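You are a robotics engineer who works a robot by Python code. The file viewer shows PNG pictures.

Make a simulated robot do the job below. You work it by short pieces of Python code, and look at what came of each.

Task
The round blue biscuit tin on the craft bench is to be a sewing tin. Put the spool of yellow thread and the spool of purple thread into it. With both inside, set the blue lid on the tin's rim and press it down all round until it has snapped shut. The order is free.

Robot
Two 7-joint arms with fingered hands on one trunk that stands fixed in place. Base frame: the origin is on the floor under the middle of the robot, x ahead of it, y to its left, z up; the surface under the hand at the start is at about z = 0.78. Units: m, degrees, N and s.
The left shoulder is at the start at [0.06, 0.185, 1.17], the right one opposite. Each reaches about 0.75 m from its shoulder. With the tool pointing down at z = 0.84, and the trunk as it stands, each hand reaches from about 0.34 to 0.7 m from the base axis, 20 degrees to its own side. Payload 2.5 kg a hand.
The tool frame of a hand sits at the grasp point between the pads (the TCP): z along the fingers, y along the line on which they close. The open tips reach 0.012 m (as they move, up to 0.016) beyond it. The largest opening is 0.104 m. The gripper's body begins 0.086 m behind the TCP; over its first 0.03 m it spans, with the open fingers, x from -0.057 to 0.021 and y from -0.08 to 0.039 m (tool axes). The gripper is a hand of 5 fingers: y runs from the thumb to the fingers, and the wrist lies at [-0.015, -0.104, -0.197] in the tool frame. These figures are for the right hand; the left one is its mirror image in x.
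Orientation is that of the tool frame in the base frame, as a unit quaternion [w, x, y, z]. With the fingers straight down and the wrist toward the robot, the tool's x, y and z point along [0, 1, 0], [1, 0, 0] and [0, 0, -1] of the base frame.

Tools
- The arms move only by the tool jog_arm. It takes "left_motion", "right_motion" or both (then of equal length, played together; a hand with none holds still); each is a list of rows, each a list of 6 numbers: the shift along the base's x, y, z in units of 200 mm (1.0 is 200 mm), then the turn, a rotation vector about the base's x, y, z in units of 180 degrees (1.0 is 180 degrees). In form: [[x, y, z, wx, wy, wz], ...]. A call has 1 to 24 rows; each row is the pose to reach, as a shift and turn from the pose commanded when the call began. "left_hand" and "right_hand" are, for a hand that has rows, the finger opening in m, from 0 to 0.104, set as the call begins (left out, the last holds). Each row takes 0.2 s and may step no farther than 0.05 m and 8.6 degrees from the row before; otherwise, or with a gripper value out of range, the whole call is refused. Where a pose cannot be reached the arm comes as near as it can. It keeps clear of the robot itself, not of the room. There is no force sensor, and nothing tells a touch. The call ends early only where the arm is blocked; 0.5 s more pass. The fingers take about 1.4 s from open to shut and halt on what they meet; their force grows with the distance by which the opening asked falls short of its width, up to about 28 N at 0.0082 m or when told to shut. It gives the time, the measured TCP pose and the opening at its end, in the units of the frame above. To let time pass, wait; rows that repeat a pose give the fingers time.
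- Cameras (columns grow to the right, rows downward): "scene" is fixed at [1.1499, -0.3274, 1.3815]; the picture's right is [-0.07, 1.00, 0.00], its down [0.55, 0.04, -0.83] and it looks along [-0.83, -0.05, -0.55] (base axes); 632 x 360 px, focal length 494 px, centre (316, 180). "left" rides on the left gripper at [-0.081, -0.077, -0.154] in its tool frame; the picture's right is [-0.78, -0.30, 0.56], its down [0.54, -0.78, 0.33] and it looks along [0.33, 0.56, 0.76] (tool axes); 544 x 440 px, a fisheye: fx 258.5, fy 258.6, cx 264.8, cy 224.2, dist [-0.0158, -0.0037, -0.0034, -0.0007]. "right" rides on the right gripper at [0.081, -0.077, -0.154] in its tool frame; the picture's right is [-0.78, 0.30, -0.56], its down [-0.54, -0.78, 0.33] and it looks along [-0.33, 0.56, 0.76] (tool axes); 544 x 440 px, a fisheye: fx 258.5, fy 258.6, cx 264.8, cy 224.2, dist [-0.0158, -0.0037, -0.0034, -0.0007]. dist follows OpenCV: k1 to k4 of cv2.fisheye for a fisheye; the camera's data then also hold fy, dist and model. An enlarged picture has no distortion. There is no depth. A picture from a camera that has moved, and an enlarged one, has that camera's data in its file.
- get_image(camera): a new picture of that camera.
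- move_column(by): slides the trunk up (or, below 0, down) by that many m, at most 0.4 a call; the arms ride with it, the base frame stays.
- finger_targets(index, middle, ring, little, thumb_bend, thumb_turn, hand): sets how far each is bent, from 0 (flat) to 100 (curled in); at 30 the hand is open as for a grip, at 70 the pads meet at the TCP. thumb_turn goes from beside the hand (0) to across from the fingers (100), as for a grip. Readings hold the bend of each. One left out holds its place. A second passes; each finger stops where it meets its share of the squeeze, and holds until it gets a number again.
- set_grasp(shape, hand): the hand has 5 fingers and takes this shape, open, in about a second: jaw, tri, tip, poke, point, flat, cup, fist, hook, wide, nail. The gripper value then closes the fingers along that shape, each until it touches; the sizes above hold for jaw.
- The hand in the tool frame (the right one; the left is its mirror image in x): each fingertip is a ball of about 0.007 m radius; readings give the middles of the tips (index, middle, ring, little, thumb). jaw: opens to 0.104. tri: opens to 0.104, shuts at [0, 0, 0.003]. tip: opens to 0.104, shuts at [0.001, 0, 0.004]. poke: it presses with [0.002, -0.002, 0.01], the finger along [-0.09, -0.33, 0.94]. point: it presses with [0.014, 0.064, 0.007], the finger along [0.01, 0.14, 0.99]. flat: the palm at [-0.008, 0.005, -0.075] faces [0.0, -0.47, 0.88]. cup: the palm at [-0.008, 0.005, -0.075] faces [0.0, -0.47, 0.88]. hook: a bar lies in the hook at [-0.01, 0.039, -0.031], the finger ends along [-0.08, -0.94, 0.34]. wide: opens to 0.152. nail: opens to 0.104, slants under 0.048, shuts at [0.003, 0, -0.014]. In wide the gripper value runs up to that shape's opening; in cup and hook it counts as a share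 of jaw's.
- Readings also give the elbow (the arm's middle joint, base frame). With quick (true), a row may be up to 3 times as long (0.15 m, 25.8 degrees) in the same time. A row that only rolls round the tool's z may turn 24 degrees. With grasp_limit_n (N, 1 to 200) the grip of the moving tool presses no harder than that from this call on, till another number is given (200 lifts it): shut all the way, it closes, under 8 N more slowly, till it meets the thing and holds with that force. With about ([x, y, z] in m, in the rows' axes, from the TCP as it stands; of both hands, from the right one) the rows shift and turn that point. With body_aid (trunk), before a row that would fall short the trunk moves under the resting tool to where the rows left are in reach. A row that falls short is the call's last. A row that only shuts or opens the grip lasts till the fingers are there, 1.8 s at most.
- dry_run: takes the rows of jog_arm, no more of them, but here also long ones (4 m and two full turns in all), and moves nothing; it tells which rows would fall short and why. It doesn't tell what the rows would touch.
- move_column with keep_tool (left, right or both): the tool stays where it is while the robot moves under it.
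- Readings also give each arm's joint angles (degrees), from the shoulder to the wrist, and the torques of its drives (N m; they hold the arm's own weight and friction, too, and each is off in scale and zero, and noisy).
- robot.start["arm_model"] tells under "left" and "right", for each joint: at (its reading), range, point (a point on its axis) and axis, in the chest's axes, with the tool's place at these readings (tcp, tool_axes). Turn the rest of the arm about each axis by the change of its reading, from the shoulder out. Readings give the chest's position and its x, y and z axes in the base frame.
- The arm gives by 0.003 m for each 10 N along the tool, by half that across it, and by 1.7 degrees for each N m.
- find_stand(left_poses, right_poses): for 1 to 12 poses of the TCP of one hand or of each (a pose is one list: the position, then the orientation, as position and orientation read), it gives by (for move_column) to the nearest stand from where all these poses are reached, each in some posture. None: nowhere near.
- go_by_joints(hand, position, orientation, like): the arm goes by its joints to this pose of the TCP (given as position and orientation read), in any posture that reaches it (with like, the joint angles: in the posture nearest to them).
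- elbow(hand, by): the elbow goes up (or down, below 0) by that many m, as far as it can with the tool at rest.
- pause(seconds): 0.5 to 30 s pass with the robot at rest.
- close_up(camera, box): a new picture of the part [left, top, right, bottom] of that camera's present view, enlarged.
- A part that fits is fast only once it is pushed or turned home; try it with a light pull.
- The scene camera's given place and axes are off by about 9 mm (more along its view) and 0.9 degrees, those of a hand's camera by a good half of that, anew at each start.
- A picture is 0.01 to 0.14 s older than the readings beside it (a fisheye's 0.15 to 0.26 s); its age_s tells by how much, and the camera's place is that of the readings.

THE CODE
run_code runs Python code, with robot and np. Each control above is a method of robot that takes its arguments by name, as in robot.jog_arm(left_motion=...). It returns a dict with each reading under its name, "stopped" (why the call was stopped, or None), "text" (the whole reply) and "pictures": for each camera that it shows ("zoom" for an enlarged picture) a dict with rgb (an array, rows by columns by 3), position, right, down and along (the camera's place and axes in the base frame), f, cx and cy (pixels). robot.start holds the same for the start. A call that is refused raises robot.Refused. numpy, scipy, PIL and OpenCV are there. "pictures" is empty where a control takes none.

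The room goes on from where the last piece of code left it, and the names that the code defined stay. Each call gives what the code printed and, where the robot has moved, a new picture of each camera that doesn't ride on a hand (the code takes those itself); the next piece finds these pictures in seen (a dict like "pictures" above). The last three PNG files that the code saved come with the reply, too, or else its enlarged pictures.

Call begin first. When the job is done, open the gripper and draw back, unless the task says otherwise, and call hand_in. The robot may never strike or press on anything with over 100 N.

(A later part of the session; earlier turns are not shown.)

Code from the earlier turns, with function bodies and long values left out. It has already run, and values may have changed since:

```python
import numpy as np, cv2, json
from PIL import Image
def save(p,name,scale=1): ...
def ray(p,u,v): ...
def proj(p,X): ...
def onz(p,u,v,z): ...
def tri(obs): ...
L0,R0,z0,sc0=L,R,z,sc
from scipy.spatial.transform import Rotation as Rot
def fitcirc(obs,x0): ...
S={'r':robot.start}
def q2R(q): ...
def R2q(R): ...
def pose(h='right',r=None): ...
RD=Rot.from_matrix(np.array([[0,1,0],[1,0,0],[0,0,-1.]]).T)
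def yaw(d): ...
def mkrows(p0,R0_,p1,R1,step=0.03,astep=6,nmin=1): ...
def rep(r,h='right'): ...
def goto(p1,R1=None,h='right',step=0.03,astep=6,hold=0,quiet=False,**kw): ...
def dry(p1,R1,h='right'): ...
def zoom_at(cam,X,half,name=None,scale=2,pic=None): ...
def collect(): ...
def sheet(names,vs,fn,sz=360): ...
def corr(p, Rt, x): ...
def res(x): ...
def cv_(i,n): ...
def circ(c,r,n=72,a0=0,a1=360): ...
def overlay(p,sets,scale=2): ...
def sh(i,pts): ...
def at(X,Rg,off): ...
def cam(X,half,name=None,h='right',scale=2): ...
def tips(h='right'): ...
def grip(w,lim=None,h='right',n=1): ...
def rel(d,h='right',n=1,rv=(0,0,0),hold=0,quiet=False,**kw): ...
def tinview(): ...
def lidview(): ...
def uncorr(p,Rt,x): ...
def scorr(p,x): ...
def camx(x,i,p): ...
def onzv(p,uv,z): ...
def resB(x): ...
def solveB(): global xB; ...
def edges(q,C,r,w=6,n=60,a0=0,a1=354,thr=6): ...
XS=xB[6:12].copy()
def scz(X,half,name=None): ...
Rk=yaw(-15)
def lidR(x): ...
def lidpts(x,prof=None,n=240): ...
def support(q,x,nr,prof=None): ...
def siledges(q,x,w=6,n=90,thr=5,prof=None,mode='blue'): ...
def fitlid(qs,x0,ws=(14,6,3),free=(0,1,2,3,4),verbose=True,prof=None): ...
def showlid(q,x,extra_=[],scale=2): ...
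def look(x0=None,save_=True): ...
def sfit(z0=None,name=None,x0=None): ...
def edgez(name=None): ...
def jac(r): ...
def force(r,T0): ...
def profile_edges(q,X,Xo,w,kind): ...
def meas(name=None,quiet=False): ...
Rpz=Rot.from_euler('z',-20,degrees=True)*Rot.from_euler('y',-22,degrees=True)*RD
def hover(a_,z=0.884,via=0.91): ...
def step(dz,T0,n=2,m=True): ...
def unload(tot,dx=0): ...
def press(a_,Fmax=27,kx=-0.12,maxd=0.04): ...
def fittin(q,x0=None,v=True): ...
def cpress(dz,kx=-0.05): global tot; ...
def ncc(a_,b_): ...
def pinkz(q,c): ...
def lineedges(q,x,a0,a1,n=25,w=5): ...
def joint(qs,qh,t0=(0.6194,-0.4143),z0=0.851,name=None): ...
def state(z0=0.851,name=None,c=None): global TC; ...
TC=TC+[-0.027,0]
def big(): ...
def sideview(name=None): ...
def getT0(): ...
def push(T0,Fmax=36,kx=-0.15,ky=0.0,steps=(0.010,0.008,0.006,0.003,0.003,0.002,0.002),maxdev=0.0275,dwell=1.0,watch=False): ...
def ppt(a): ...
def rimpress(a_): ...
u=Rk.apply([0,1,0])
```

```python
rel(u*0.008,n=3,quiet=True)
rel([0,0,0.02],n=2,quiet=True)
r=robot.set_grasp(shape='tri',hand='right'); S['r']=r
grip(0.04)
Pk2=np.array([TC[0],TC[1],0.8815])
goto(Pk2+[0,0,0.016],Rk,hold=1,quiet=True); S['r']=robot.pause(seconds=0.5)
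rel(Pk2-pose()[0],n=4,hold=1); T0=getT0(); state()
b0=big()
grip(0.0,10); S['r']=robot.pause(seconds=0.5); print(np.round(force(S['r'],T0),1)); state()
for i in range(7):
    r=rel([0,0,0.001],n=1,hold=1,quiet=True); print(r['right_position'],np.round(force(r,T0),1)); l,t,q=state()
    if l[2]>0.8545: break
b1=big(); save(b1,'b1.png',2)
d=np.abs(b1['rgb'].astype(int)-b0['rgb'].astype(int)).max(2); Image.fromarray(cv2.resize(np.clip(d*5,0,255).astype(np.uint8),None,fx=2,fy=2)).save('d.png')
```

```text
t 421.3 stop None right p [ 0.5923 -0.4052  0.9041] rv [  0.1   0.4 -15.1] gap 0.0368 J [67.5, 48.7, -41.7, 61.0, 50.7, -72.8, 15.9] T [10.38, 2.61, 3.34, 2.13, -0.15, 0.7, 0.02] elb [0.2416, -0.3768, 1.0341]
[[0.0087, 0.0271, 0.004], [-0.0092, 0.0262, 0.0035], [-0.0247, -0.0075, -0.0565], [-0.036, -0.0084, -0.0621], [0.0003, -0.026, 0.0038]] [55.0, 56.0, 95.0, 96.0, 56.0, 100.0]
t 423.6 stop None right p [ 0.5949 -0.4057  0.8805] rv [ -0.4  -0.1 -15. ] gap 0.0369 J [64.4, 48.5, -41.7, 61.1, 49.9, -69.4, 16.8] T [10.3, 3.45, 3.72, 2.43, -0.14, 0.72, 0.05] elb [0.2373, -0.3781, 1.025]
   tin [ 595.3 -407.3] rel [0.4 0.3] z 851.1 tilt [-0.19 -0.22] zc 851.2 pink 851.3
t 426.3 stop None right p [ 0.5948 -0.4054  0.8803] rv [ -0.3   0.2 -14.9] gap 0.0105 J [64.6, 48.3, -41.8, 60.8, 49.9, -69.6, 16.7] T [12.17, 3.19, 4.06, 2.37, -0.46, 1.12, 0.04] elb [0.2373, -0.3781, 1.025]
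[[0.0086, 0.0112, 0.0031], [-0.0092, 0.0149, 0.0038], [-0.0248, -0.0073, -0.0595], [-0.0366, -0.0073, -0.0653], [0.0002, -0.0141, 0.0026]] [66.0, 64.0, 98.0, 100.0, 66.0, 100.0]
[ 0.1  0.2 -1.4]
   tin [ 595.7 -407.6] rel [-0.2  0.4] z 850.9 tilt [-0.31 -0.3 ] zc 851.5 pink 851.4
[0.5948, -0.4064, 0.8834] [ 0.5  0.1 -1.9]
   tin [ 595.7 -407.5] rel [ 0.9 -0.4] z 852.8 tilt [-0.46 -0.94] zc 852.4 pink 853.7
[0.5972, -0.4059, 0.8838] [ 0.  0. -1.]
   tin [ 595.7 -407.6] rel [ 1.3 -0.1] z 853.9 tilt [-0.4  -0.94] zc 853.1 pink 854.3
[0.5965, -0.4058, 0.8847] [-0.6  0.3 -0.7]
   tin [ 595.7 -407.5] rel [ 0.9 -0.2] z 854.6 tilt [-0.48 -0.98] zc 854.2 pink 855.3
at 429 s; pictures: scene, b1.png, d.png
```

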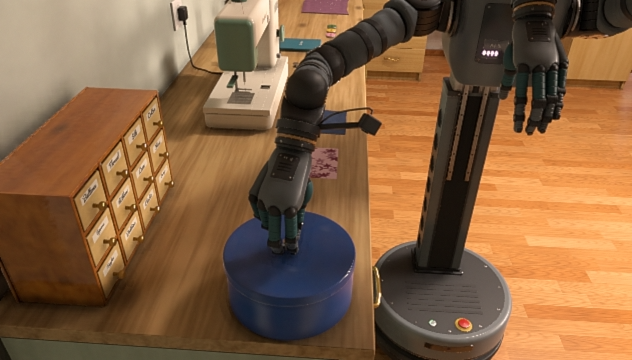

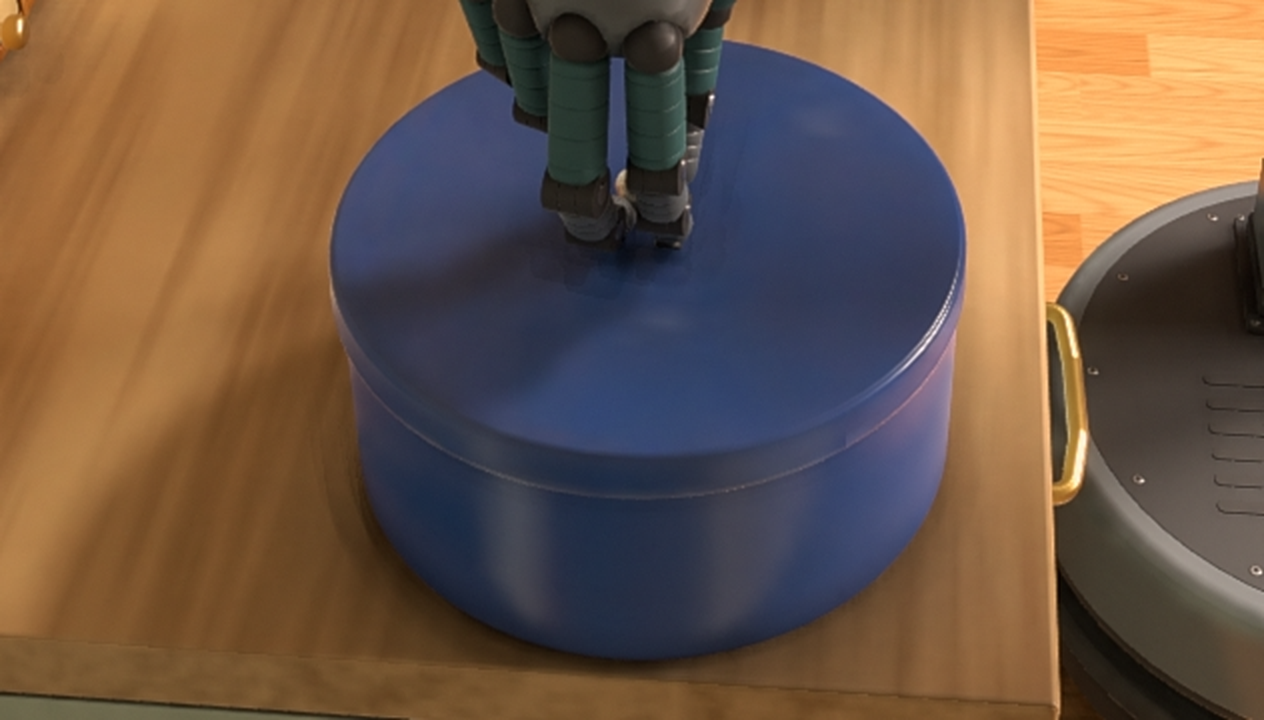

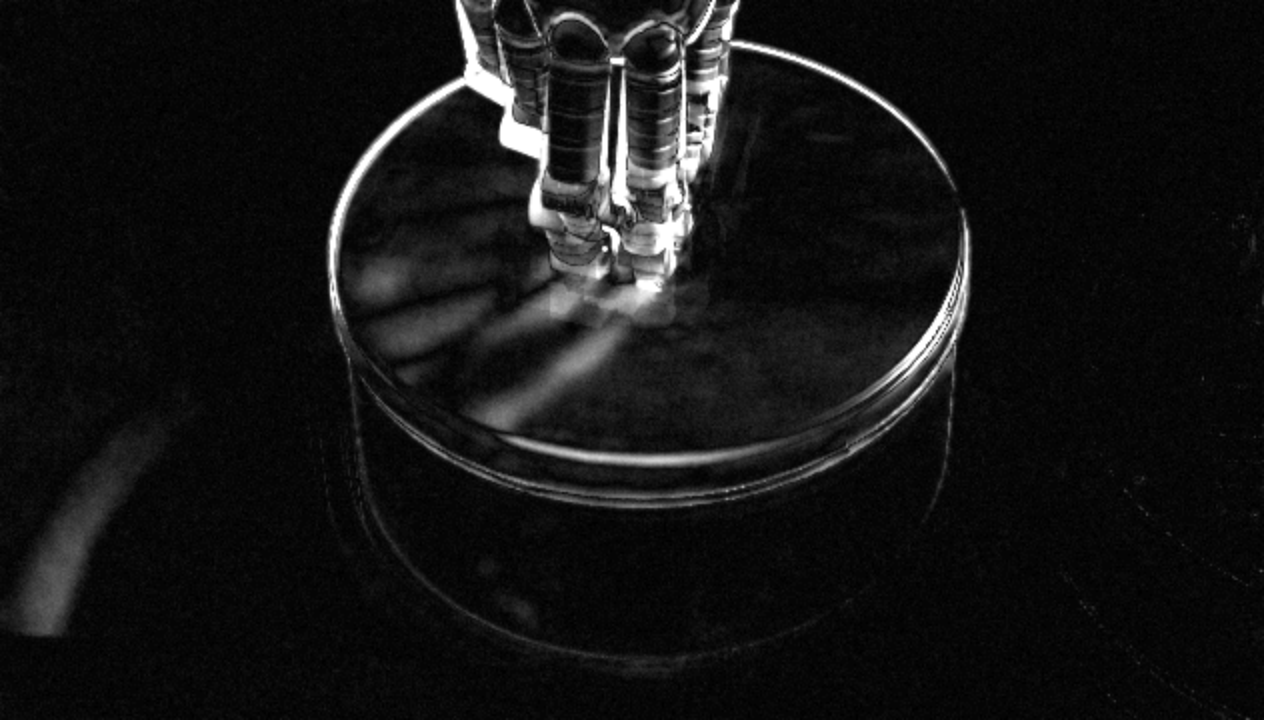

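```python
rel([0,-0.0002,-0.002],rv=(0.2,0.8,0),n=2,hold=1,quiet=True); state(0.852)
grip(0.028); state(); grip(0.036); state()
p=pose()[0]; rel([TC[0]-p[0],TC[1]-p[1],0.8845-p[2]],n=2,hold=1); state()
def play():
    for d_ in (0.008,0.002,0.002,0.002):
        rel(u*d_,n=3,hold=1,quiet=True); print(pose()[0]); state()
    rel(-u*0.014,n=4,quiet=True)
    for d_ in (0.006,0.002,0.002,0.003):
        rel(-u*d_,n=3,hold=1,quiet=True); print(pose()[0]); state()
play()
```

```text
tin [ 595.7 -407.5] rel [ 0.9 -0.4] z 852.9 tilt [-0.48 -0.01] zc 852.6 pink 853.2
t 430.8 stop None right p [ 0.596  -0.4065  0.8832] rv [ -0.4   0.4 -15. ] gap 0.0265 J [65.4, 47.9, -41.8, 59.8, 49.9, -70.1, 16.0] T [10.39, 2.5, 3.42, 2.24, -0.15, 0.66, 0.03] elb [0.2378, -0.3734, 1.0286]
[[0.0093, 0.0207, 0.0038], [-0.0092, 0.021, 0.0035], [-0.0254, -0.0068, -0.0574], [-0.036, -0.008, -0.0617], [0.0006, -0.0232, 0.0024]] [59.0, 59.0, 97.0, 97.0, 60.0, 100.0]
   tin [ 595.6 -407.5] rel [ 0.6 -0.5] z 851.1 tilt [-0.18 -0.21] zc 851.1 pink 851.2
t 431.5 stop None right p [ 0.596  -0.4062  0.8831] rv [ -0.4   0.4 -15. ] gap 0.0325 J [65.3, 47.9, -41.8, 59.8, 49.9, -70.1, 16.0] T [10.58, 2.86, 3.45, 2.13, -0.13, 0.68, 0.02] elb [0.2378, -0.3734, 1.0286]
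[[0.009, 0.0252, 0.0042], [-0.0093, 0.0251, 0.0035], [-0.0249, -0.0074, -0.0554], [-0.036, -0.008, -0.0617], [-0.0004, -0.0262, 0.0023]] [56.0, 56.0, 95.0, 96.0, 58.0, 100.0]
   tin [ 595.7 -407.5] rel [ 0.4 -0.5] z 851.0 tilt [-0.25 -0.09] zc 851.0 pink 851.2
t 432.4 stop None right p [ 0.596  -0.4074  0.8834] rv [ -0.3   0.5 -15. ] gap 0.0325 J [65.5, 48.0, -41.8, 59.7, 49.9, -70.2, 15.8] T [10.98, 2.51, 3.4, 2.01, -0.15, 0.77, -0.02] elb [0.2395, -0.3789, 1.0258]
   tin [ 595.7 -407.5] rel [ 1.1 -0.4] z 851.3 tilt [-0.1  -0.11] zc 850.8 pink 851.2
[ 0.6031 -0.4081  0.884 ]
   tin [ 595.7 -407.5] rel [ 1.1 -0.5] z 851.3 tilt [-0.21  0.05] zc 850.7 pink 851.2
[ 0.6054 -0.4089  0.8845]
   tin [ 595.7 -407.5] rel [ 1.3 -0.4] z 851.4 tilt [-0.27  0.07] zc 850.7 pink 851.2
[ 0.6068 -0.4099  0.885 ]
   tin [ 595.7 -407.5] rel [ 0.3 -0.5] z 851.1 tilt [-0.21 -0.35] zc 851.2 pink 851.2
[ 0.6081 -0.4113  0.8843]
   tin [ 596.5 -407.7] rel [ 0.2 -0.5] z 850.9 tilt [-0.21 -0.35] zc 851.2 pink 851.2
[ 0.5897 -0.4051  0.8853]
   tin [ 597.1 -407.8] rel [-0.2 -0.5] z 850.9 tilt [-0.2  -0.43] zc 851.5 pink 851.3
[ 0.5882 -0.4051  0.884 ]
   tin [ 597.  -407.8] rel [ 0.1 -0.4] z 850.9 tilt [-0.21 -0.35] zc 851.3 pink 851.2
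[ 0.5864 -0.403   0.8848]
   tin [ 597.  -407.8] rel [ 0.2 -0.4] z 850.9 tilt [-0.18 -0.36] zc 851.2 pink 851.2
[ 0.5839 -0.4045  0.884 ]
   tin [ 593.4 -406.3] rel [ 0.2 -0.6] z 850.8 tilt [-0.1  -0.26] zc 851.1 pink 851.2
at 443 s; pictures: scene, 743_zoom.png, 745_zoom.png, 747_zoom.png
```

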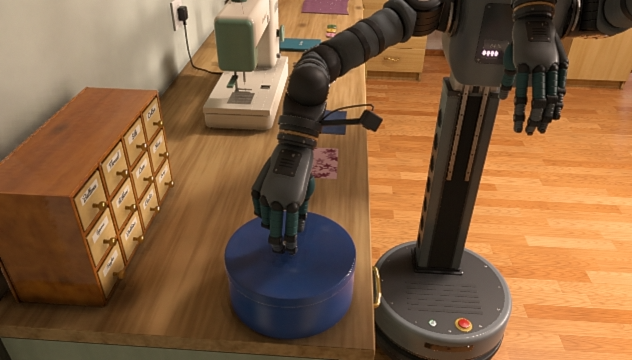

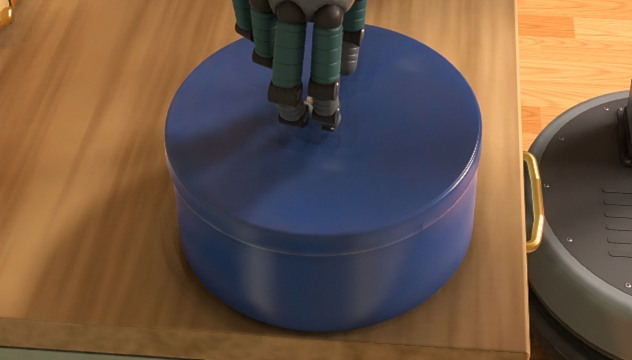

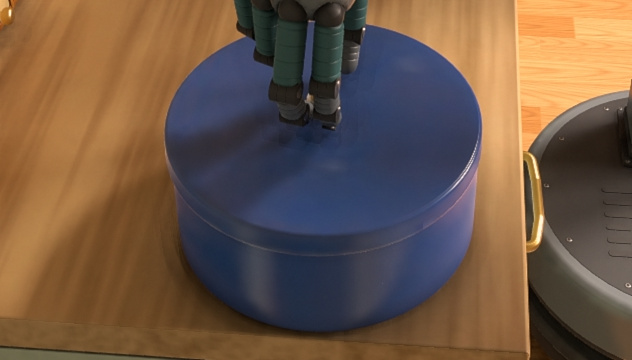

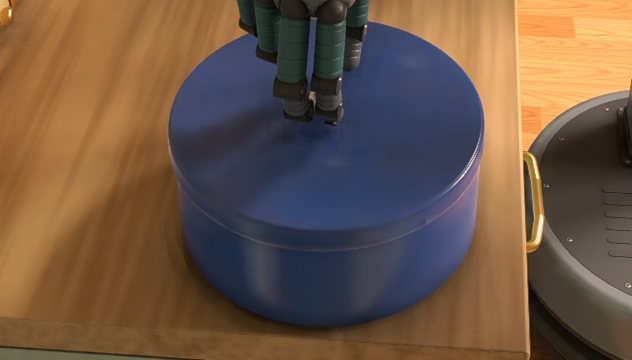

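```python
def centre(z):
    S['r']=robot.pause(seconds=0.5); p=pose()[0]; rel([TC[0]-p[0],TC[1]-p[1],0],n=3,quiet=True)
    rel([0,0,z-p[2]],n=2,hold=1,quiet=True); print('centre',pose()[0],S['r']['right_finger_gap'])
def nudge(sgn,pre=0.008,n=4,up=0.0006,d=0.002):
    rel(sgn*u*pre,n=3,hold=1,quiet=True); print(pose()[0],end=''); state()
    for i in range(n):
        rel(sgn*u*d+[0,0,up],n=3,hold=1,quiet=True); print(pose()[0],end=''); state()
centre(0.881); state()
nudge(1)
rel(-u*0.006,n=2,quiet=True); state(); centre(0.881)
nudge(-1)
rel(u*0.006,n=2,quiet=True); state(name='m.png');
```

```text
centre [ 0.5926 -0.4051  0.8817] 0.0355
   tin [ 593.3 -406.3] rel [ 0.3 -0.6] z 851.0 tilt [-0.09 -0.26] zc 851.2 pink 851.2
[ 0.5992 -0.4079  0.8827]   tin [ 593.3 -406.3] rel [ 0.8 -0.5] z 851.1 tilt [-0.15 -0.06] zc 850.9 pink 851.2
[ 0.6027 -0.4083  0.8823]   tin [ 593.3 -406.3] rel [ 0.9 -0.5] z 851.3 tilt [-0.19 -0.08] zc 850.9 pink 851.2
[ 0.602  -0.4091  0.8827]   tin [ 593.3 -406.3] rel [ 0.3 -0.5] z 851.1 tilt [-0.17 -0.27] zc 851.2 pink 851.2
[ 0.6055 -0.4094  0.8823]   tin [ 593.7 -406.4] rel [ 0.1 -0.5] z 850.9 tilt [-0.19 -0.26] zc 851.2 pink 851.2
[ 0.6073 -0.4096  0.8836]   tin [ 598.7 -407.5] rel [ 0.8 -0.5] z 851.2 tilt [-0.13 -0.16] zc 850.9 pink 851.2
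   tin [ 598.7 -407.6] rel [ 1.1 -0.4] z 851.3 tilt [-0.19  0.05] zc 850.7 pink 851.2
centre [ 0.5968 -0.408   0.8807] 0.0372
[ 0.5904 -0.4058  0.8806]   tin [ 598.7 -407.5] rel [ 0.5 -0.5] z 851.1 tilt [-0.14 -0.17] zc 851.0 pink 851.2
[ 0.5887 -0.4065  0.8818]   tin [ 598.7 -407.6] rel [ 0.8 -0.4] z 851.2 tilt [-0.12 -0.13] zc 850.9 pink 851.2
[ 0.5869 -0.4046  0.88  ]   tin [ 597.9 -407.5] rel [-0.4 -0.5] z 850.6 tilt [-0.29 -0.32] zc 851.4 pink 851.2
[ 0.585  -0.4029  0.8824]   tin [ 594.1 -406.2] rel [-0.5 -0.5] z 850.6 tilt [-0.22 -0.45] zc 851.5 pink 851.2
[ 0.5828 -0.4049  0.8831]   tin [ 592.3 -406.4] rel [ 1.2 -0.4] z 851.2 tilt [-0.13  0.19] zc 850.6 pink 851.2
   tin [ 592.3 -406.4] rel [-0.2 -0.4] z 850.7 tilt [-0.27 -0.32] zc 851.4 pink 851.2
at 459 s; pictures: scene, m.png
```

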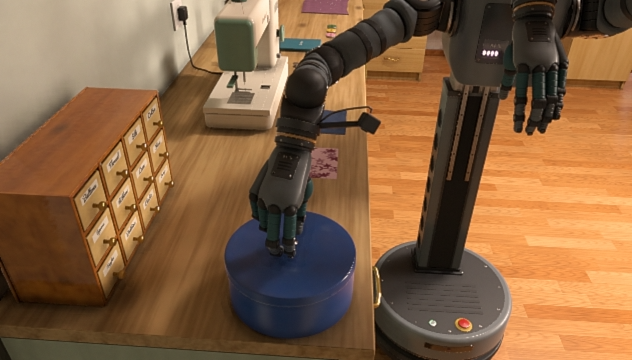

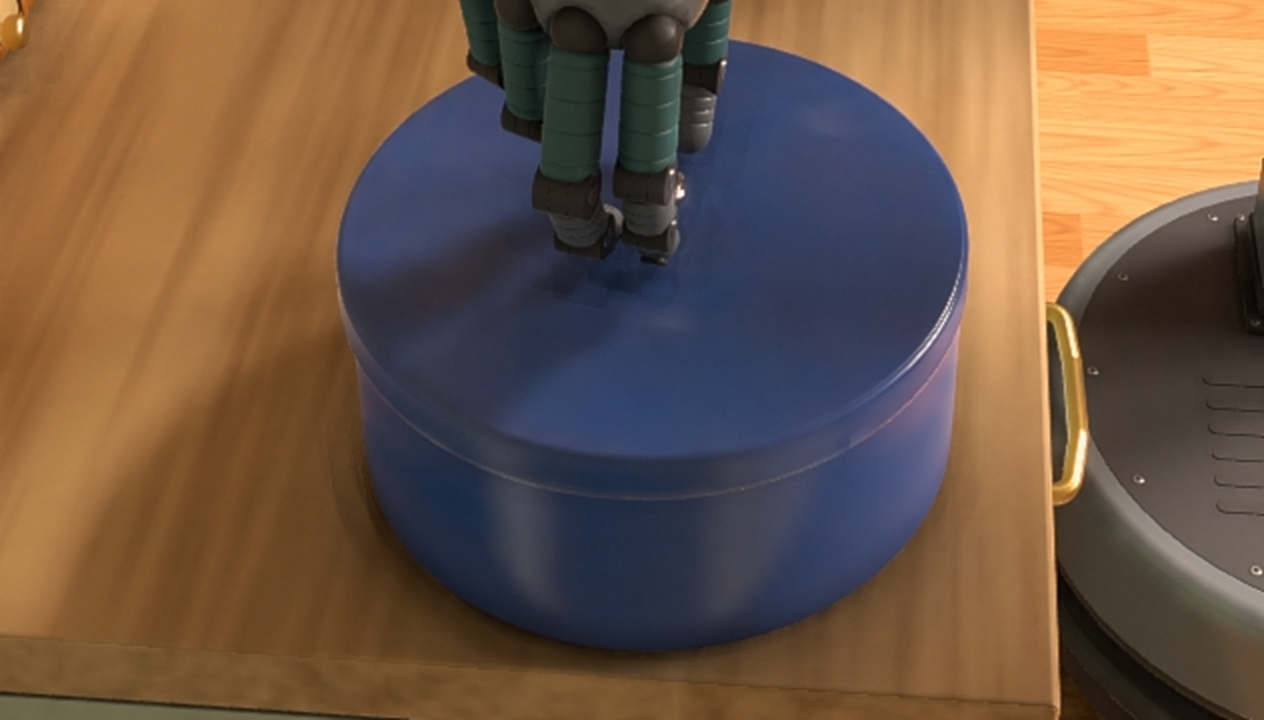

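```python
def big():
    u_,v_=proj(scorr(sc0,XS),[TC[0],TC[1],0.825])[0]; v_=min(v_,288)
    return scorr(robot.close_up(camera='scene',box=[int(u_-126),int(v_-72),int(u_+126),int(v_+72)])['pictures']['zoom'],XS)
def state(z0=0.851,name=None):
    global TC
    q=big()
    t=fittin(q,[TC[0],TC[1],0.781,0,0],v=False); TC=t[:2].copy()
    l,_=fitlid([q],[t[0],t[1],z0,0,0],verbose=False)
    print('   tin',np.round(t[:2]*1000,1),'rel',np.round((l[:2]-t[:2])*1000,1),'z',round(l[2]*1000,1),'tilt',np.round(np.degrees(l[3:]),2),'pink',round(851+pinkz(q,t),1))
    if name: save(q,name,2)
    return l,t,q
centre(0.882); grip(0.0,14); S['r']=robot.pause(seconds=0.5); state()
rel([0,0,0.0015],n=1,hold=1); state(0.853)
rel([-0.08,0.004,0],n=20,hold=1); TC=TC+[-0.079,0.004]; state(0.853)
rel([-0.08,0.004,0],n=20,hold=1); TC=TC+[-0.08,0.004]; state(0.853,'m.png');
```

```text
centre [ 0.591  -0.407   0.8816] 0.037
t 462.9 stop None right p [ 0.5926 -0.407   0.881 ] rv [ -0.3   0.3 -15. ] gap 0.0095 J [63.7, 48.6, -40.2, 61.5, 49.6, -70.4, 16.3] T [10.3, 2.8, 3.23, 2.1, -0.05, 0.21, -0.06] elb [0.2356, -0.3788, 1.0242]
[[0.0089, 0.0123, 0.0055], [-0.0091, 0.0116, 0.004], [-0.0254, -0.0077, -0.0604], [-0.0357, -0.0081, -0.0665], [0.0004, -0.0153, 0.0032]] [65.0, 66.0, 99.0, 100.0, 65.0, 100.0]
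   tin [ 592.3 -406.3] rel [ 0.3 -0.5] z 850.9 tilt [-0.2  -0.24] pink 851.2
t 463.9 stop None right p [ 0.5915 -0.4085  0.8807] rv [ -0.2   0.4 -15. ] gap 0.0095 J [63.7, 48.7, -40.3, 61.8, 49.5, -70.5, 16.4] T [11.05, 3.41, 3.98, 2.81, 0.08, 0.63, -0.02] elb [0.2356, -0.3788, 1.0242]
   tin [ 591.7 -405.8] rel [ 0.7 -0.4] z 851.1 tilt [-0.25 -0.18] pink 851.2
t 468.2 stop None right p [ 0.5111 -0.4037  0.8834] rv [ -0.2   0.4 -15. ] gap 0.0094 J [48.8, 67.3, -37.2, 90.2, 56.8, -71.2, 29.8] T [7.45, 5.77, 4.56, 0.99, -0.19, 0.18, -0.07] elb [0.1573, -0.4286, 1.0291]
   tin [ 512.9 -402.5] rel [0.5 0.6] z 852.9 tilt [-0.63  1.1 ] pink 851.6
t 472.6 stop None right p [ 0.4318 -0.3993  0.8823] rv [ -0.2   0.5 -15. ] gap 0.0094 J [34.6, 90.4, -37.0, 111.1, 65.0, -58.9, 43.1] T [4.75, 7.03, 4.57, 0.13, -0.15, 0.21, -0.04] elb [0.0777, -0.4533, 1.0956]
   tin [ 431.5 -398.8] rel [2.3 0.4] z 853.7 tilt [-1.03  0.89] pink 851.9
at 473 s; pictures: scene, m.png
```

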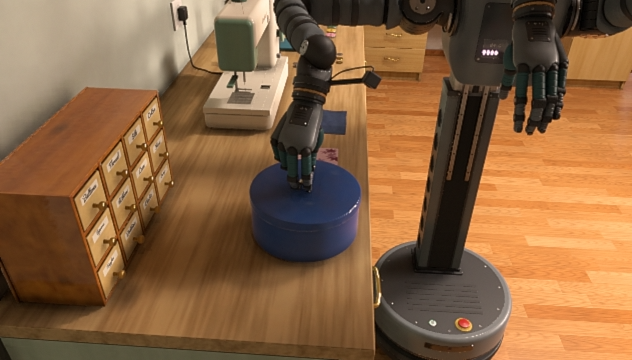

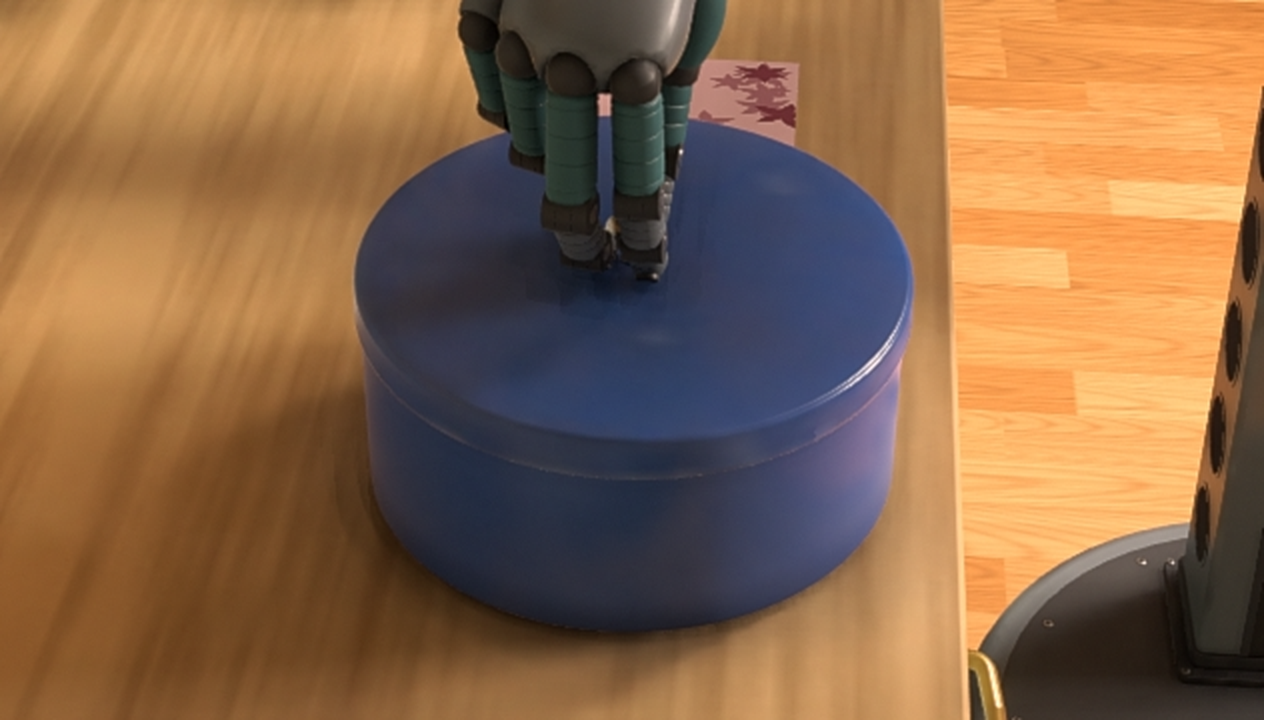

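```python
rel([0.0006,-0.0003,0.001],rv=(0.8,-1.0,0),n=2,hold=1); T0=getT0(); state(0.853)
def cpush(T0,Fmax,kx=-0.1,ky=0.0,steps=(0.004,0.004,0.004,0.004,0.004,0.003,0.003,0.002,0.002,0.002),maxdev=0.0275,watch=True):
    z0=pose()[0][2]; tot=0; d=np.zeros(3)
    for dz in steps:
        dd=np.array([kx*dz,ky*dz,-dz]) if tot>0.003 else np.array([0,0,-dz])
        r=rel(dd,n=2,hold=1,quiet=True); tot+=dz; d+=dd
        F=force(r,T0); dev=r['right_position'][2]-(z0-tot)
        print('  ',round(tot,3),r['right_position'],'dev',round(dev,4),np.round(F,1),r['stopped'],r['right_joint torques'])
        if watch: state()
        if r['stopped'] or F[2]>Fmax or dev>maxdev-0.0015 or np.hypot(F[0],F[1])>max(8,0.3*F[2]): break
    return r,d
r,dd=cpush(T0,53)
state(name='m.png');
```

```text
t 473.4 stop None right p [ 0.4315 -0.3992  0.884 ] rv [  0.7  -0.2 -15.1] gap 0.0094 J [34.1, 91.5, -37.4, 111.0, 65.9, -56.7, 43.3] T [5.3, 6.57, 5.27, -0.23, -0.49, 0.58, 0.04] elb [0.0788, -0.4558, 1.1001]
   tin [ 431.5 -398.8] rel [ 1.3 -0.7] z 853.9 tilt [-1.67  0.32] pink 852.8
   0.004 [0.4325, -0.3989, 0.8799] dev -0.0003 [ 0.1 -0.8  3.5] None [4.78, 5.79, 3.98, -0.04, -0.14, 0.35, -0.03]
   tin [ 431.5 -398.9] rel [ 0.5 -0.5] z 850.7 tilt [-0.32 -0.25] pink 850.7
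   0.008 [0.4315, -0.3989, 0.8806] dev 0.0044 [0.3 0.3 9.2] None [2.39, 4.96, 1.98, -0.74, 0.03, -0.31, -0.15]
   tin [ 431.4 -398.9] rel [ 2.  -0.4] z 851.3 tilt [-0.22 -0.06] pink 850.7
   0.012 [0.4316, -0.399, 0.8805] dev 0.0083 [-1.5  1.5 15.4] None [0.43, 4.1, 0.02, -1.06, -0.07, -0.69, -0.23]
   tin [ 431.7 -399. ] rel [ 2.7 -0.4] z 851.8 tilt [-0.13 -0.06] pink 850.8
   0.016 [0.4315, -0.3988, 0.8809] dev 0.0127 [-6.4  0.3 24.2] None [-2.23, 2.65, -2.35, -0.65, 0.25, -0.36, -0.25]
   tin [ 431.6 -398.9] rel [ 2.3 -0.5] z 851.5 tilt [-0.12 -0.08] pink 850.7
   0.02 [0.4311, -0.3987, 0.8809] dev 0.0167 [-3.5 -1.  26.3] None [-3.28, 1.03, -3.63, 0.02, 0.74, -0.96, -0.32]
   tin [ 431.7 -398.9] rel [ 2.2 -0.5] z 851.5 tilt [-0.07 -0.16] pink 850.7
   0.023 [0.4311, -0.3986, 0.8808] dev 0.0196 [-5.9 -1.1 33.7] None [-5.91, 0.18, -6.01, 0.52, 0.81, -1.2, -0.27]
   tin [ 431.7 -398.9] rel [ 2.1 -0.5] z 851.4 tilt [-0.08 -0.08] pink 850.7
   0.026 [0.431, -0.3986, 0.8808] dev 0.0226 [-6.5 -1.2 37.5] None [-7.42, -0.68, -7.28, 0.62, 0.97, -1.46, -0.3]
   tin [ 431.8 -398.9] rel [ 0.2 -0.4] z 850.6 tilt [-0.27 -0.3 ] pink 850.7
   0.028 [0.4355, -0.4007, 0.8807] dev 0.0245 [-2.2  1.   6.6] stopped in row 3 (right hand): the arm was blocked; the commanded pose is now the measured one [3.37, 6.68, 3.28, -0.49, -0.52, 0.3, -0.05]
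   tin [ 434.  -400.6] rel [ 1.8 -0.3] z 850.9 tilt [-0.21 -0.34] pink 849.9
   tin [ 434.  -400.6] rel [ 2.7 -0.2] z 851.3 tilt [-0.25 -0.16] pink 850.0
at 481 s; pictures: scene, m.png
```

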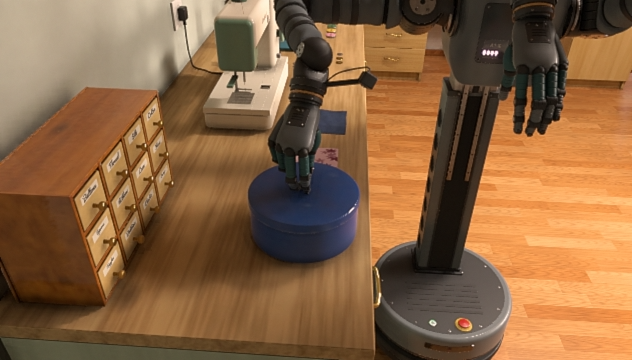

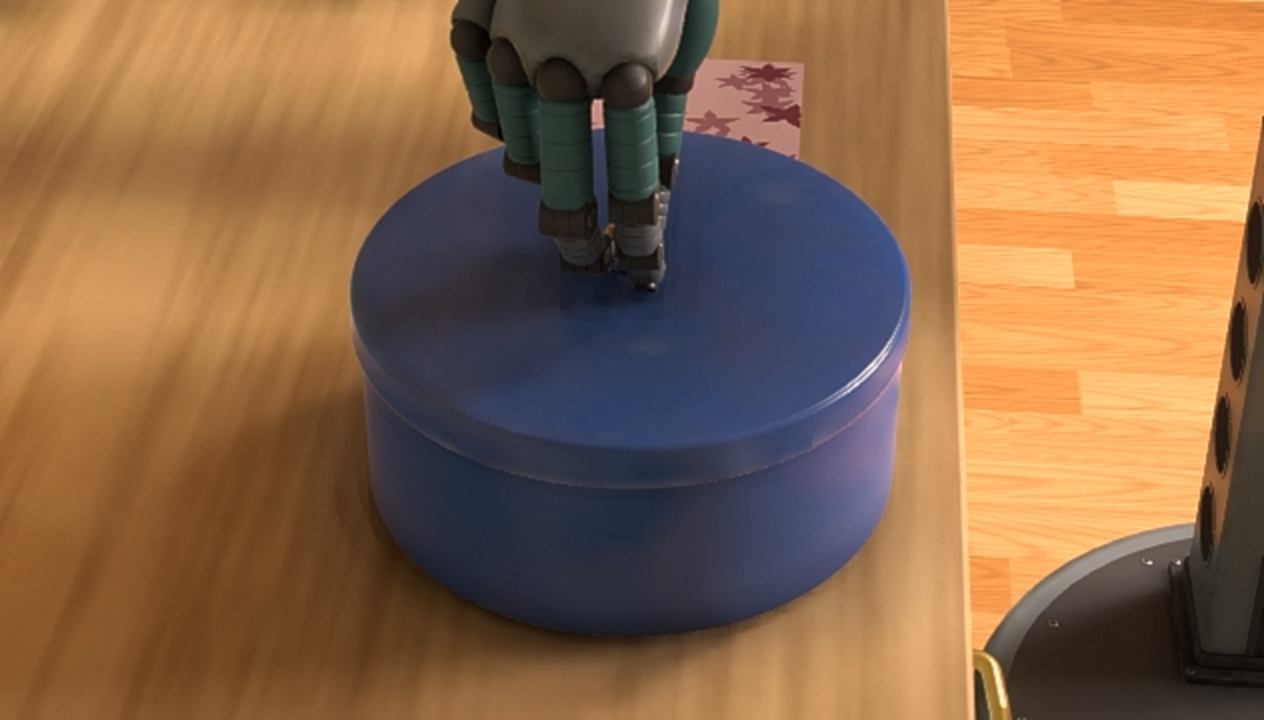

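```python
b0=big()
def pulltest(n=14,dz=0.0007,zmax=853.6):
    for i in range(n):
        r=rel([0,0,dz],n=1,hold=1,quiet=True)
        Ts=[r['right_joint torques']]
        S['r']=robot.pause(seconds=0.5); Ts.append(S['r']['right_joint torques'])
        rr=dict(S['r']); rr['right_joint torques']=np.mean(Ts,0)
        print(round(r['right_position'][2],4),np.round(force(rr,T0),1),end=''); l,t,q=state()
        if 851+pinkz(q,t)>zmax or l[2]>0.8555: break
pulltest()
b1=big(); save(b1,'b1.png',2)
```

```text
0.8796 [-0.1  0.3  4.7]   tin [ 433.8 -400.5] rel [ 2.6 -0.3] z 851.3 tilt [-0.19 -0.12] pink 850.0
0.8796 [ 0.5 -0.1  2.8]   tin [ 433.8 -400.5] rel [ 3.6 -0.3] z 851.8 tilt [-0.14 -0.07] pink 850.0
0.8797 [ 0.2 -0.2  3. ]   tin [ 433.8 -400.5] rel [ 1.2 -0.2] z 850.8 tilt [-0.4  -0.31] pink 850.0
0.8797 [-0.9 -0.1  1.5]   tin [ 433.7 -400.5] rel [ 1.3 -0.3] z 850.8 tilt [-0.31 -0.36] pink 850.1
0.8813 [-0.2  0.4 -0.6]   tin [ 433.8 -400.5] rel [ 3.8 -0.5] z 852.7 tilt [-0.62  0.1 ] pink 851.1
0.8818 [-1.1  1.8  0.3]   tin [ 434.2 -401. ] rel [ 0.9 -0.6] z 852.0 tilt [-0.81 -0.29] pink 851.6
0.8825 [-0.9  1.2 -0.2]   tin [ 434.2 -401.1] rel [ 1.  -0.6] z 853.0 tilt [-1.39 -0.2 ] pink 852.4
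0.8831 [-0.3  1.5 -0.7]   tin [ 434.4 -401.7] rel [ 2.6 -0.9] z 854.5 tilt [-1.58  0.19] pink 853.2
0.885 [ 0.3  0.5 -0.6]   tin [ 434.5 -401.9] rel [ 2.3 -0.8] z 855.4 tilt [-1.71  0.91] pink 853.1
0.8844 [ 1.1  0.2 -0.5]   tin [ 434.3 -401.9] rel [ 1.4 -0.7] z 856.1 tilt [-1.16  0.38] pink 854.7
at 492 s; pictures: scene, b1.png
```

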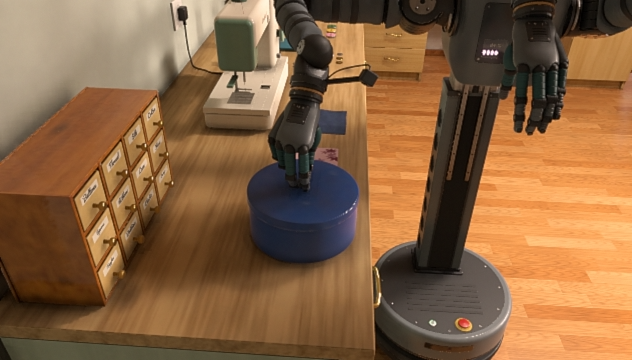

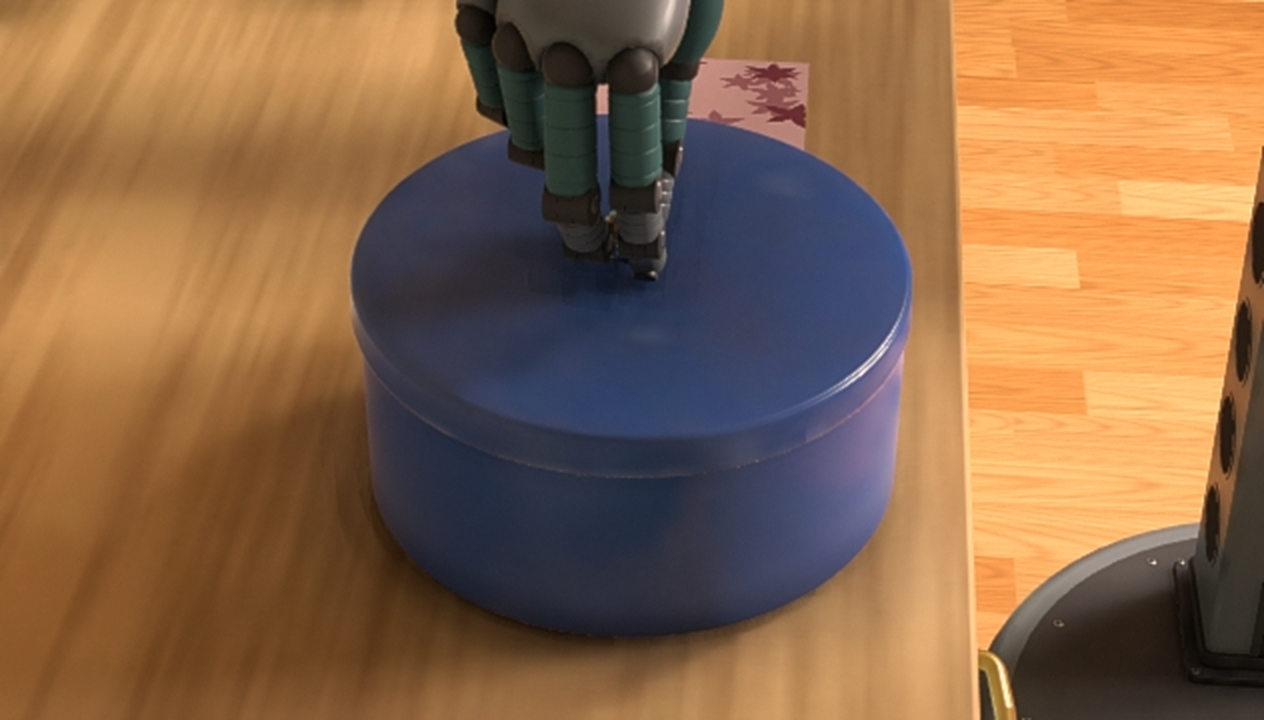

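```python
rel([-0.0005,0.0004,-0.002],rv=(0.95,-0.4,0),n=2,hold=1); state(0.853)
rel([0,0,-0.001],n=1,hold=1); state(0.852)
grip(0.028); grip(0.04); state()
rel([0,0,0.02],n=3,quiet=True); rel([0,0,0.03],n=2,quiet=True)
r=robot.set_grasp(shape='jaw',hand='right'); S['r']=r; grip(0.0,200)
grip(0.0,200,h='left')
def ty(yw,tilt): return Rot.from_euler('z',yw,degrees=True)*Rot.from_euler('y',-tilt,degrees=True)*RD
PL=np.r_[TC+0.072*np.array([np.cos(np.radians(112)),np.sin(np.radians(112))]),0.85]; print(PL)
for yw,tl in ((-55,15),(-40,15),(-65,22)):
    p0,Ra=pose('left'); rows=mkrows(p0,Ra,PL,ty(yw,tl),0.03,6)
    print(yw,tl,robot.dry_run(left_motion=rows)['text'][:330])
```

```text
t 492.2 stop None right p [ 0.4328 -0.4039  0.8823] rv [  1.9  -1.7 -15.2] gap 0.0092 J [33.1, 93.4, -38.1, 110.9, 66.5, -52.6, 44.2] T [5.07, 7.56, 5.08, -0.35, -0.44, 0.56, 0.06] elb [0.0699, -0.4548, 1.106]
   tin [ 434.5 -401.9] rel [-0.5 -0.4] z 853.8 tilt [-0.63 -0.14] pink 854.2
t 493.0 stop None right p [ 0.4336 -0.4019  0.882 ] rv [  1.9  -1.7 -15.2] gap 0.0092 J [33.0, 93.1, -38.2, 110.9, 66.1, -52.6, 44.4] T [5.29, 6.78, 5.42, -0.74, -0.43, 0.74, -0.02] elb [0.0697, -0.4527, 1.1064]
   tin [ 434.4 -402. ] rel [-0.1  0.6] z 852.5 tilt [-0.46 -0.31] pink 852.5
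t 494.5 stop None right p [ 0.4338 -0.4021  0.8824] rv [  1.9  -1.7 -15.2] gap 0.0305 J [33.0, 93.1, -38.2, 110.9, 66.2, -52.6, 44.3] T [5.03, 7.05, 4.86, -0.46, -0.35, 0.55, 0.03] elb [0.0697, -0.4527, 1.1064]
[[0.0096, 0.0209, 0.0043], [-0.0088, 0.0216, 0.0031], [-0.0242, -0.0061, -0.0576], [-0.0367, -0.008, -0.0642], [-0.0008, -0.0225, 0.0024]] [59.0, 59.0, 97.0, 98.0, 58.0, 100.0]
t 495.2 stop None right p [ 0.4337 -0.402   0.8823] rv [  1.9  -1.7 -15.2] gap 0.0406 J [33.0, 93.1, -38.2, 110.9, 66.2, -52.6, 44.3] T [5.11, 7.04, 4.95, -0.3, -0.34, 0.56, 0.01] elb [0.0697, -0.4527, 1.1064]
[[0.0086, 0.0271, 0.0036], [-0.0087, 0.0268, 0.0033], [-0.0254, -0.0064, -0.0563], [-0.0372, -0.0082, -0.0617], [-0.0007, -0.0271, 0.0022]] [55.0, 55.0, 95.0, 96.0, 54.0, 100.0]
   tin [ 434.4 -402. ] rel [1.5 0.8] z 851.4 tilt [-0.12 -0.28] pink 850.9
t 501.7 stop None right p [ 0.4331 -0.4011  0.9326] rv [  1.9  -1.7 -15.2] gap 0.0001 J [37.7, 93.0, -31.9, 110.5, 72.5, -62.1, 39.4] T [5.11, 6.57, 4.96, -0.66, -0.33, 0.61, 0.01] elb [0.0713, -0.4547, 1.1106]
[[0.0048, 0.0033, 0.0039], [-0.0118, 0.0023, 0.0033], [-0.0274, 0.0033, -0.0001], [-0.0429, 0.0061, -0.0116], [-0.0002, -0.0057, 0.0029]] [70.0, 71.0, 71.0, 71.0, 70.0, 100.0]
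t 506.6 stop None left p [ 0.4166 -0.0669  1.0331] rv [0.1 0.1 0.2] gap 0.0 J [115.9, 8.5, -86.7, 99.9, -100.6, 93.5, -89.2] T [8.37, 2.73, 2.78, -1.31, -0.78, 0.04, -0.07] elb [0.3047, 0.2043, 1.2117]
[[-0.0054, 0.0037, 0.0052], [0.0119, 0.001, 0.0039], [0.0266, 0.0033, -0.0004], [0.0427, 0.0058, -0.0112], [0.0018, 0.0023, 0.0002]] [70.0, 72.0, 71.0, 71.0, 75.0, 100.0]
[ 0.40743738 -0.33520997  0.85      ]
-55 15 left hand would fall short: row 11 (row 11: the arm would meet the robot's body; short by 0.027 m and 5.0 degrees; no clear posture reaches the last pose from here; it does with the tool turned by [-12.0, -9.0, 0.0] degrees about the base axes; with body_aid the robot looks for a place from which the rows are in reach)
left fing
-40 15 left hand would fall short: row 9, 10, 11 (row 9: the arm would meet the robot's body; short by 0.007 m and 1.0 degrees; no clear posture reaches the last pose from here; it does with the tool turned by [-29.0, -3.0, -5.0] degrees about the base axes; with body_aid the robot looks for a place from which the rows are in reach)
le
-65 22 every row is in reach
left fingertips at the last pose, as now bent (base frame): [[0.403, -0.342, 0.846], [0.419, -0.332, 0.846], [0.432, -0.326, 0.85], [0.446, -0.318, 0.862], [0.409, -0.336, 0.85]]
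at 507 s; pictures: scene, 850_zoom.png, 852_zoom.png, 855_zoom.png
```

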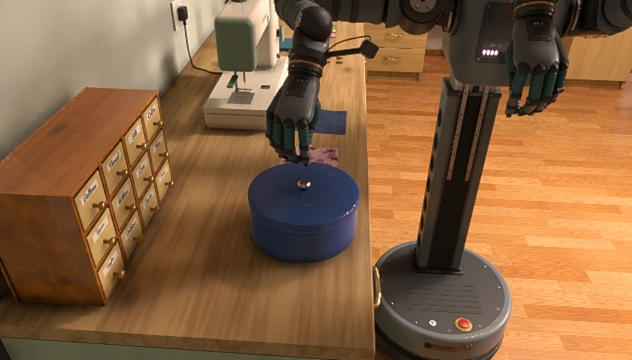

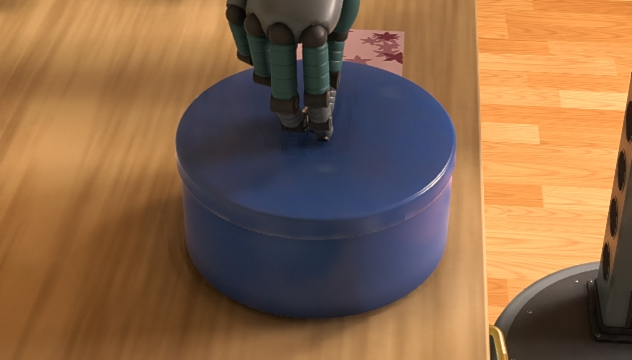

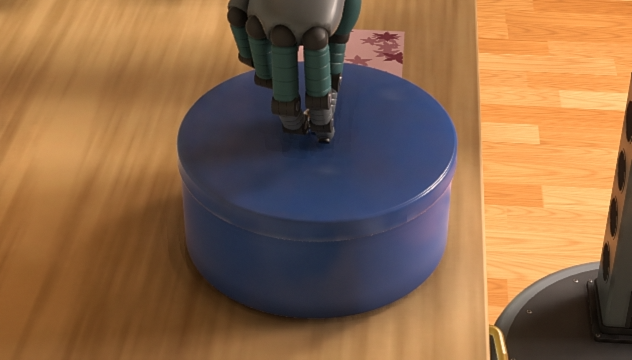

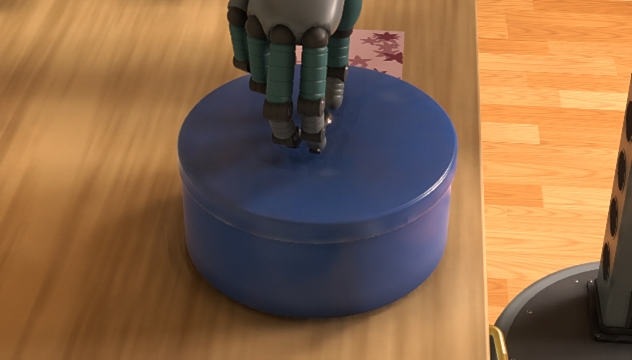

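```python
grip(0.02,h='left'); grip(0.004,h='left'); grip(0.004)
Rr_=ty(0,12); Rl_=ty(-65,22)
PR=np.r_[TC+0.072*np.array([np.cos(np.radians(292)),np.sin(np.radians(292))]),0.93]+[-0.002,0.003,0]
PL=np.r_[TC+0.072*np.array([np.cos(np.radians(112)),np.sin(np.radians(112))]),0.93]+[-0.004,0.002,0]
goto(PR,Rr_,step=0.02)
goto(PL+[0,0.08,0.03],Rl_,h='left',step=0.025)
goto(PL,Rl_,h='left',step=0.02,hold=1)
rep(S['r']); print(tips('left'),tips('right'))
zs=scz([0.43,-0.38,0.95],170,'sc.png')
```

```text
t 507.6 stop None left p [ 0.4167 -0.067   1.033 ] rv [0.1 0.1 0.2] gap 0.0193 J [115.9, 8.5, -86.7, 99.8, -100.6, 93.5, -89.2] T [8.19, 2.29, 2.71, -1.28, -0.78, 0.02, -0.03] elb [0.3047, 0.2043, 1.2117]
[[-0.0059, 0.0174, 0.004], [0.0106, 0.0175, 0.0038], [0.0268, 0.0168, -0.0003], [0.0422, 0.0202, -0.0114], [0.0005, -0.0176, 0.0025]] [62.0, 62.0, 62.0, 62.0, 62.0, 100.0]
t 508.7 stop None left p [ 0.4167 -0.067   1.033 ] rv [0.1 0.1 0.2] gap 0.0054 J [115.9, 8.5, -86.7, 99.8, -100.6, 93.5, -89.2] T [8.16, 2.55, 2.73, -1.3, -0.77, 0.04, -0.04] elb [0.3047, 0.2043, 1.2117]
[[-0.0058, 0.0062, 0.0035], [0.0103, 0.0074, 0.0025], [0.027, 0.0098, -0.0005], [0.043, 0.0117, -0.0117], [-0.0001, -0.0041, 0.0015]] [71.0, 70.0, 68.0, 68.0, 74.0, 100.0]
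t 509.6 stop None right p [ 0.4331 -0.4011  0.9326] rv [  1.9  -1.7 -15.2] gap 0.0041 J [37.7, 93.0, -31.9, 110.5, 72.5, -62.1, 39.4] T [5.2, 6.67, 4.92, -0.74, -0.34, 0.59, 0.02] elb [0.0713, -0.4547, 1.1106]
[[0.0054, 0.0091, 0.0039], [-0.0114, 0.0092, 0.0039], [-0.0273, 0.0089, 0.0006], [-0.0427, 0.0112, -0.0119], [0.0, -0.0098, 0.0024]] [69.0, 68.0, 69.0, 68.0, 68.0, 100.0]
t 510.9 stop None right p [ 0.4588 -0.4669  0.9295] rv [  0.1 -12.1   0.3] gap 0.0034 J [36.8, 97.6, -41.0, 93.8, 97.8, -36.4, -2.6] T [5.17, 7.47, 5.2, -0.7, 0.0, 0.9, 0.06] elb [0.0553, -0.4547, 1.1214]
t 513.7 stop None left p [ 0.404  -0.2539  0.9588] rv [-12.5 -19.5 -64.5] gap 0.0028 J [97.0, 0.1, -94.8, 92.1, -123.9, 35.7, -131.1] T [8.45, 1.96, 3.93, -0.25, -0.58, -0.43, -0.01] elb [0.3272, 0.1669, 1.1255]
t 515.2 stop None left p [ 0.4032 -0.3333  0.929 ] rv [-12.5 -19.3 -63.9] gap 0.0028 J [91.8, -17.4, -94.6, 71.0, -123.6, 34.6, -135.7] T [8.27, 1.14, 3.26, -0.16, -0.54, -0.55, 0.0] elb [0.3136, 0.086, 1.0946]
t 515.2 stop None right p [ 0.4594 -0.4655  0.9289] rv [  0.1 -12.1   0.2] gap 0.0034 J [37.1, 97.8, -40.3, 94.1, 97.2, -37.3, -1.8] T [4.96, 7.34, 5.15, -1.02, 0.15, 0.89, -0.01] elb [0.0563, -0.4555, 1.1164]
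[[ 0.40163021 -0.34473936  0.92826053]
 [ 0.41759466 -0.33732769  0.92846932]
 [ 0.43143156 -0.3298301   0.93302853]
 [ 0.44490592 -0.32081721  0.94408562]
 [ 0.39933518 -0.32539389  0.92192211]] [[ 0.46909925 -0.46006913  0.92699994]
 [ 0.4692468  -0.47686878  0.92700228]
 [ 0.4687203  -0.49257548  0.93156654]
 [ 0.46798353 -0.50819023  0.94283581]
 [ 0.45032074 -0.46552202  0.92449927]]
at 515 s; pictures: scene, sc.png
```

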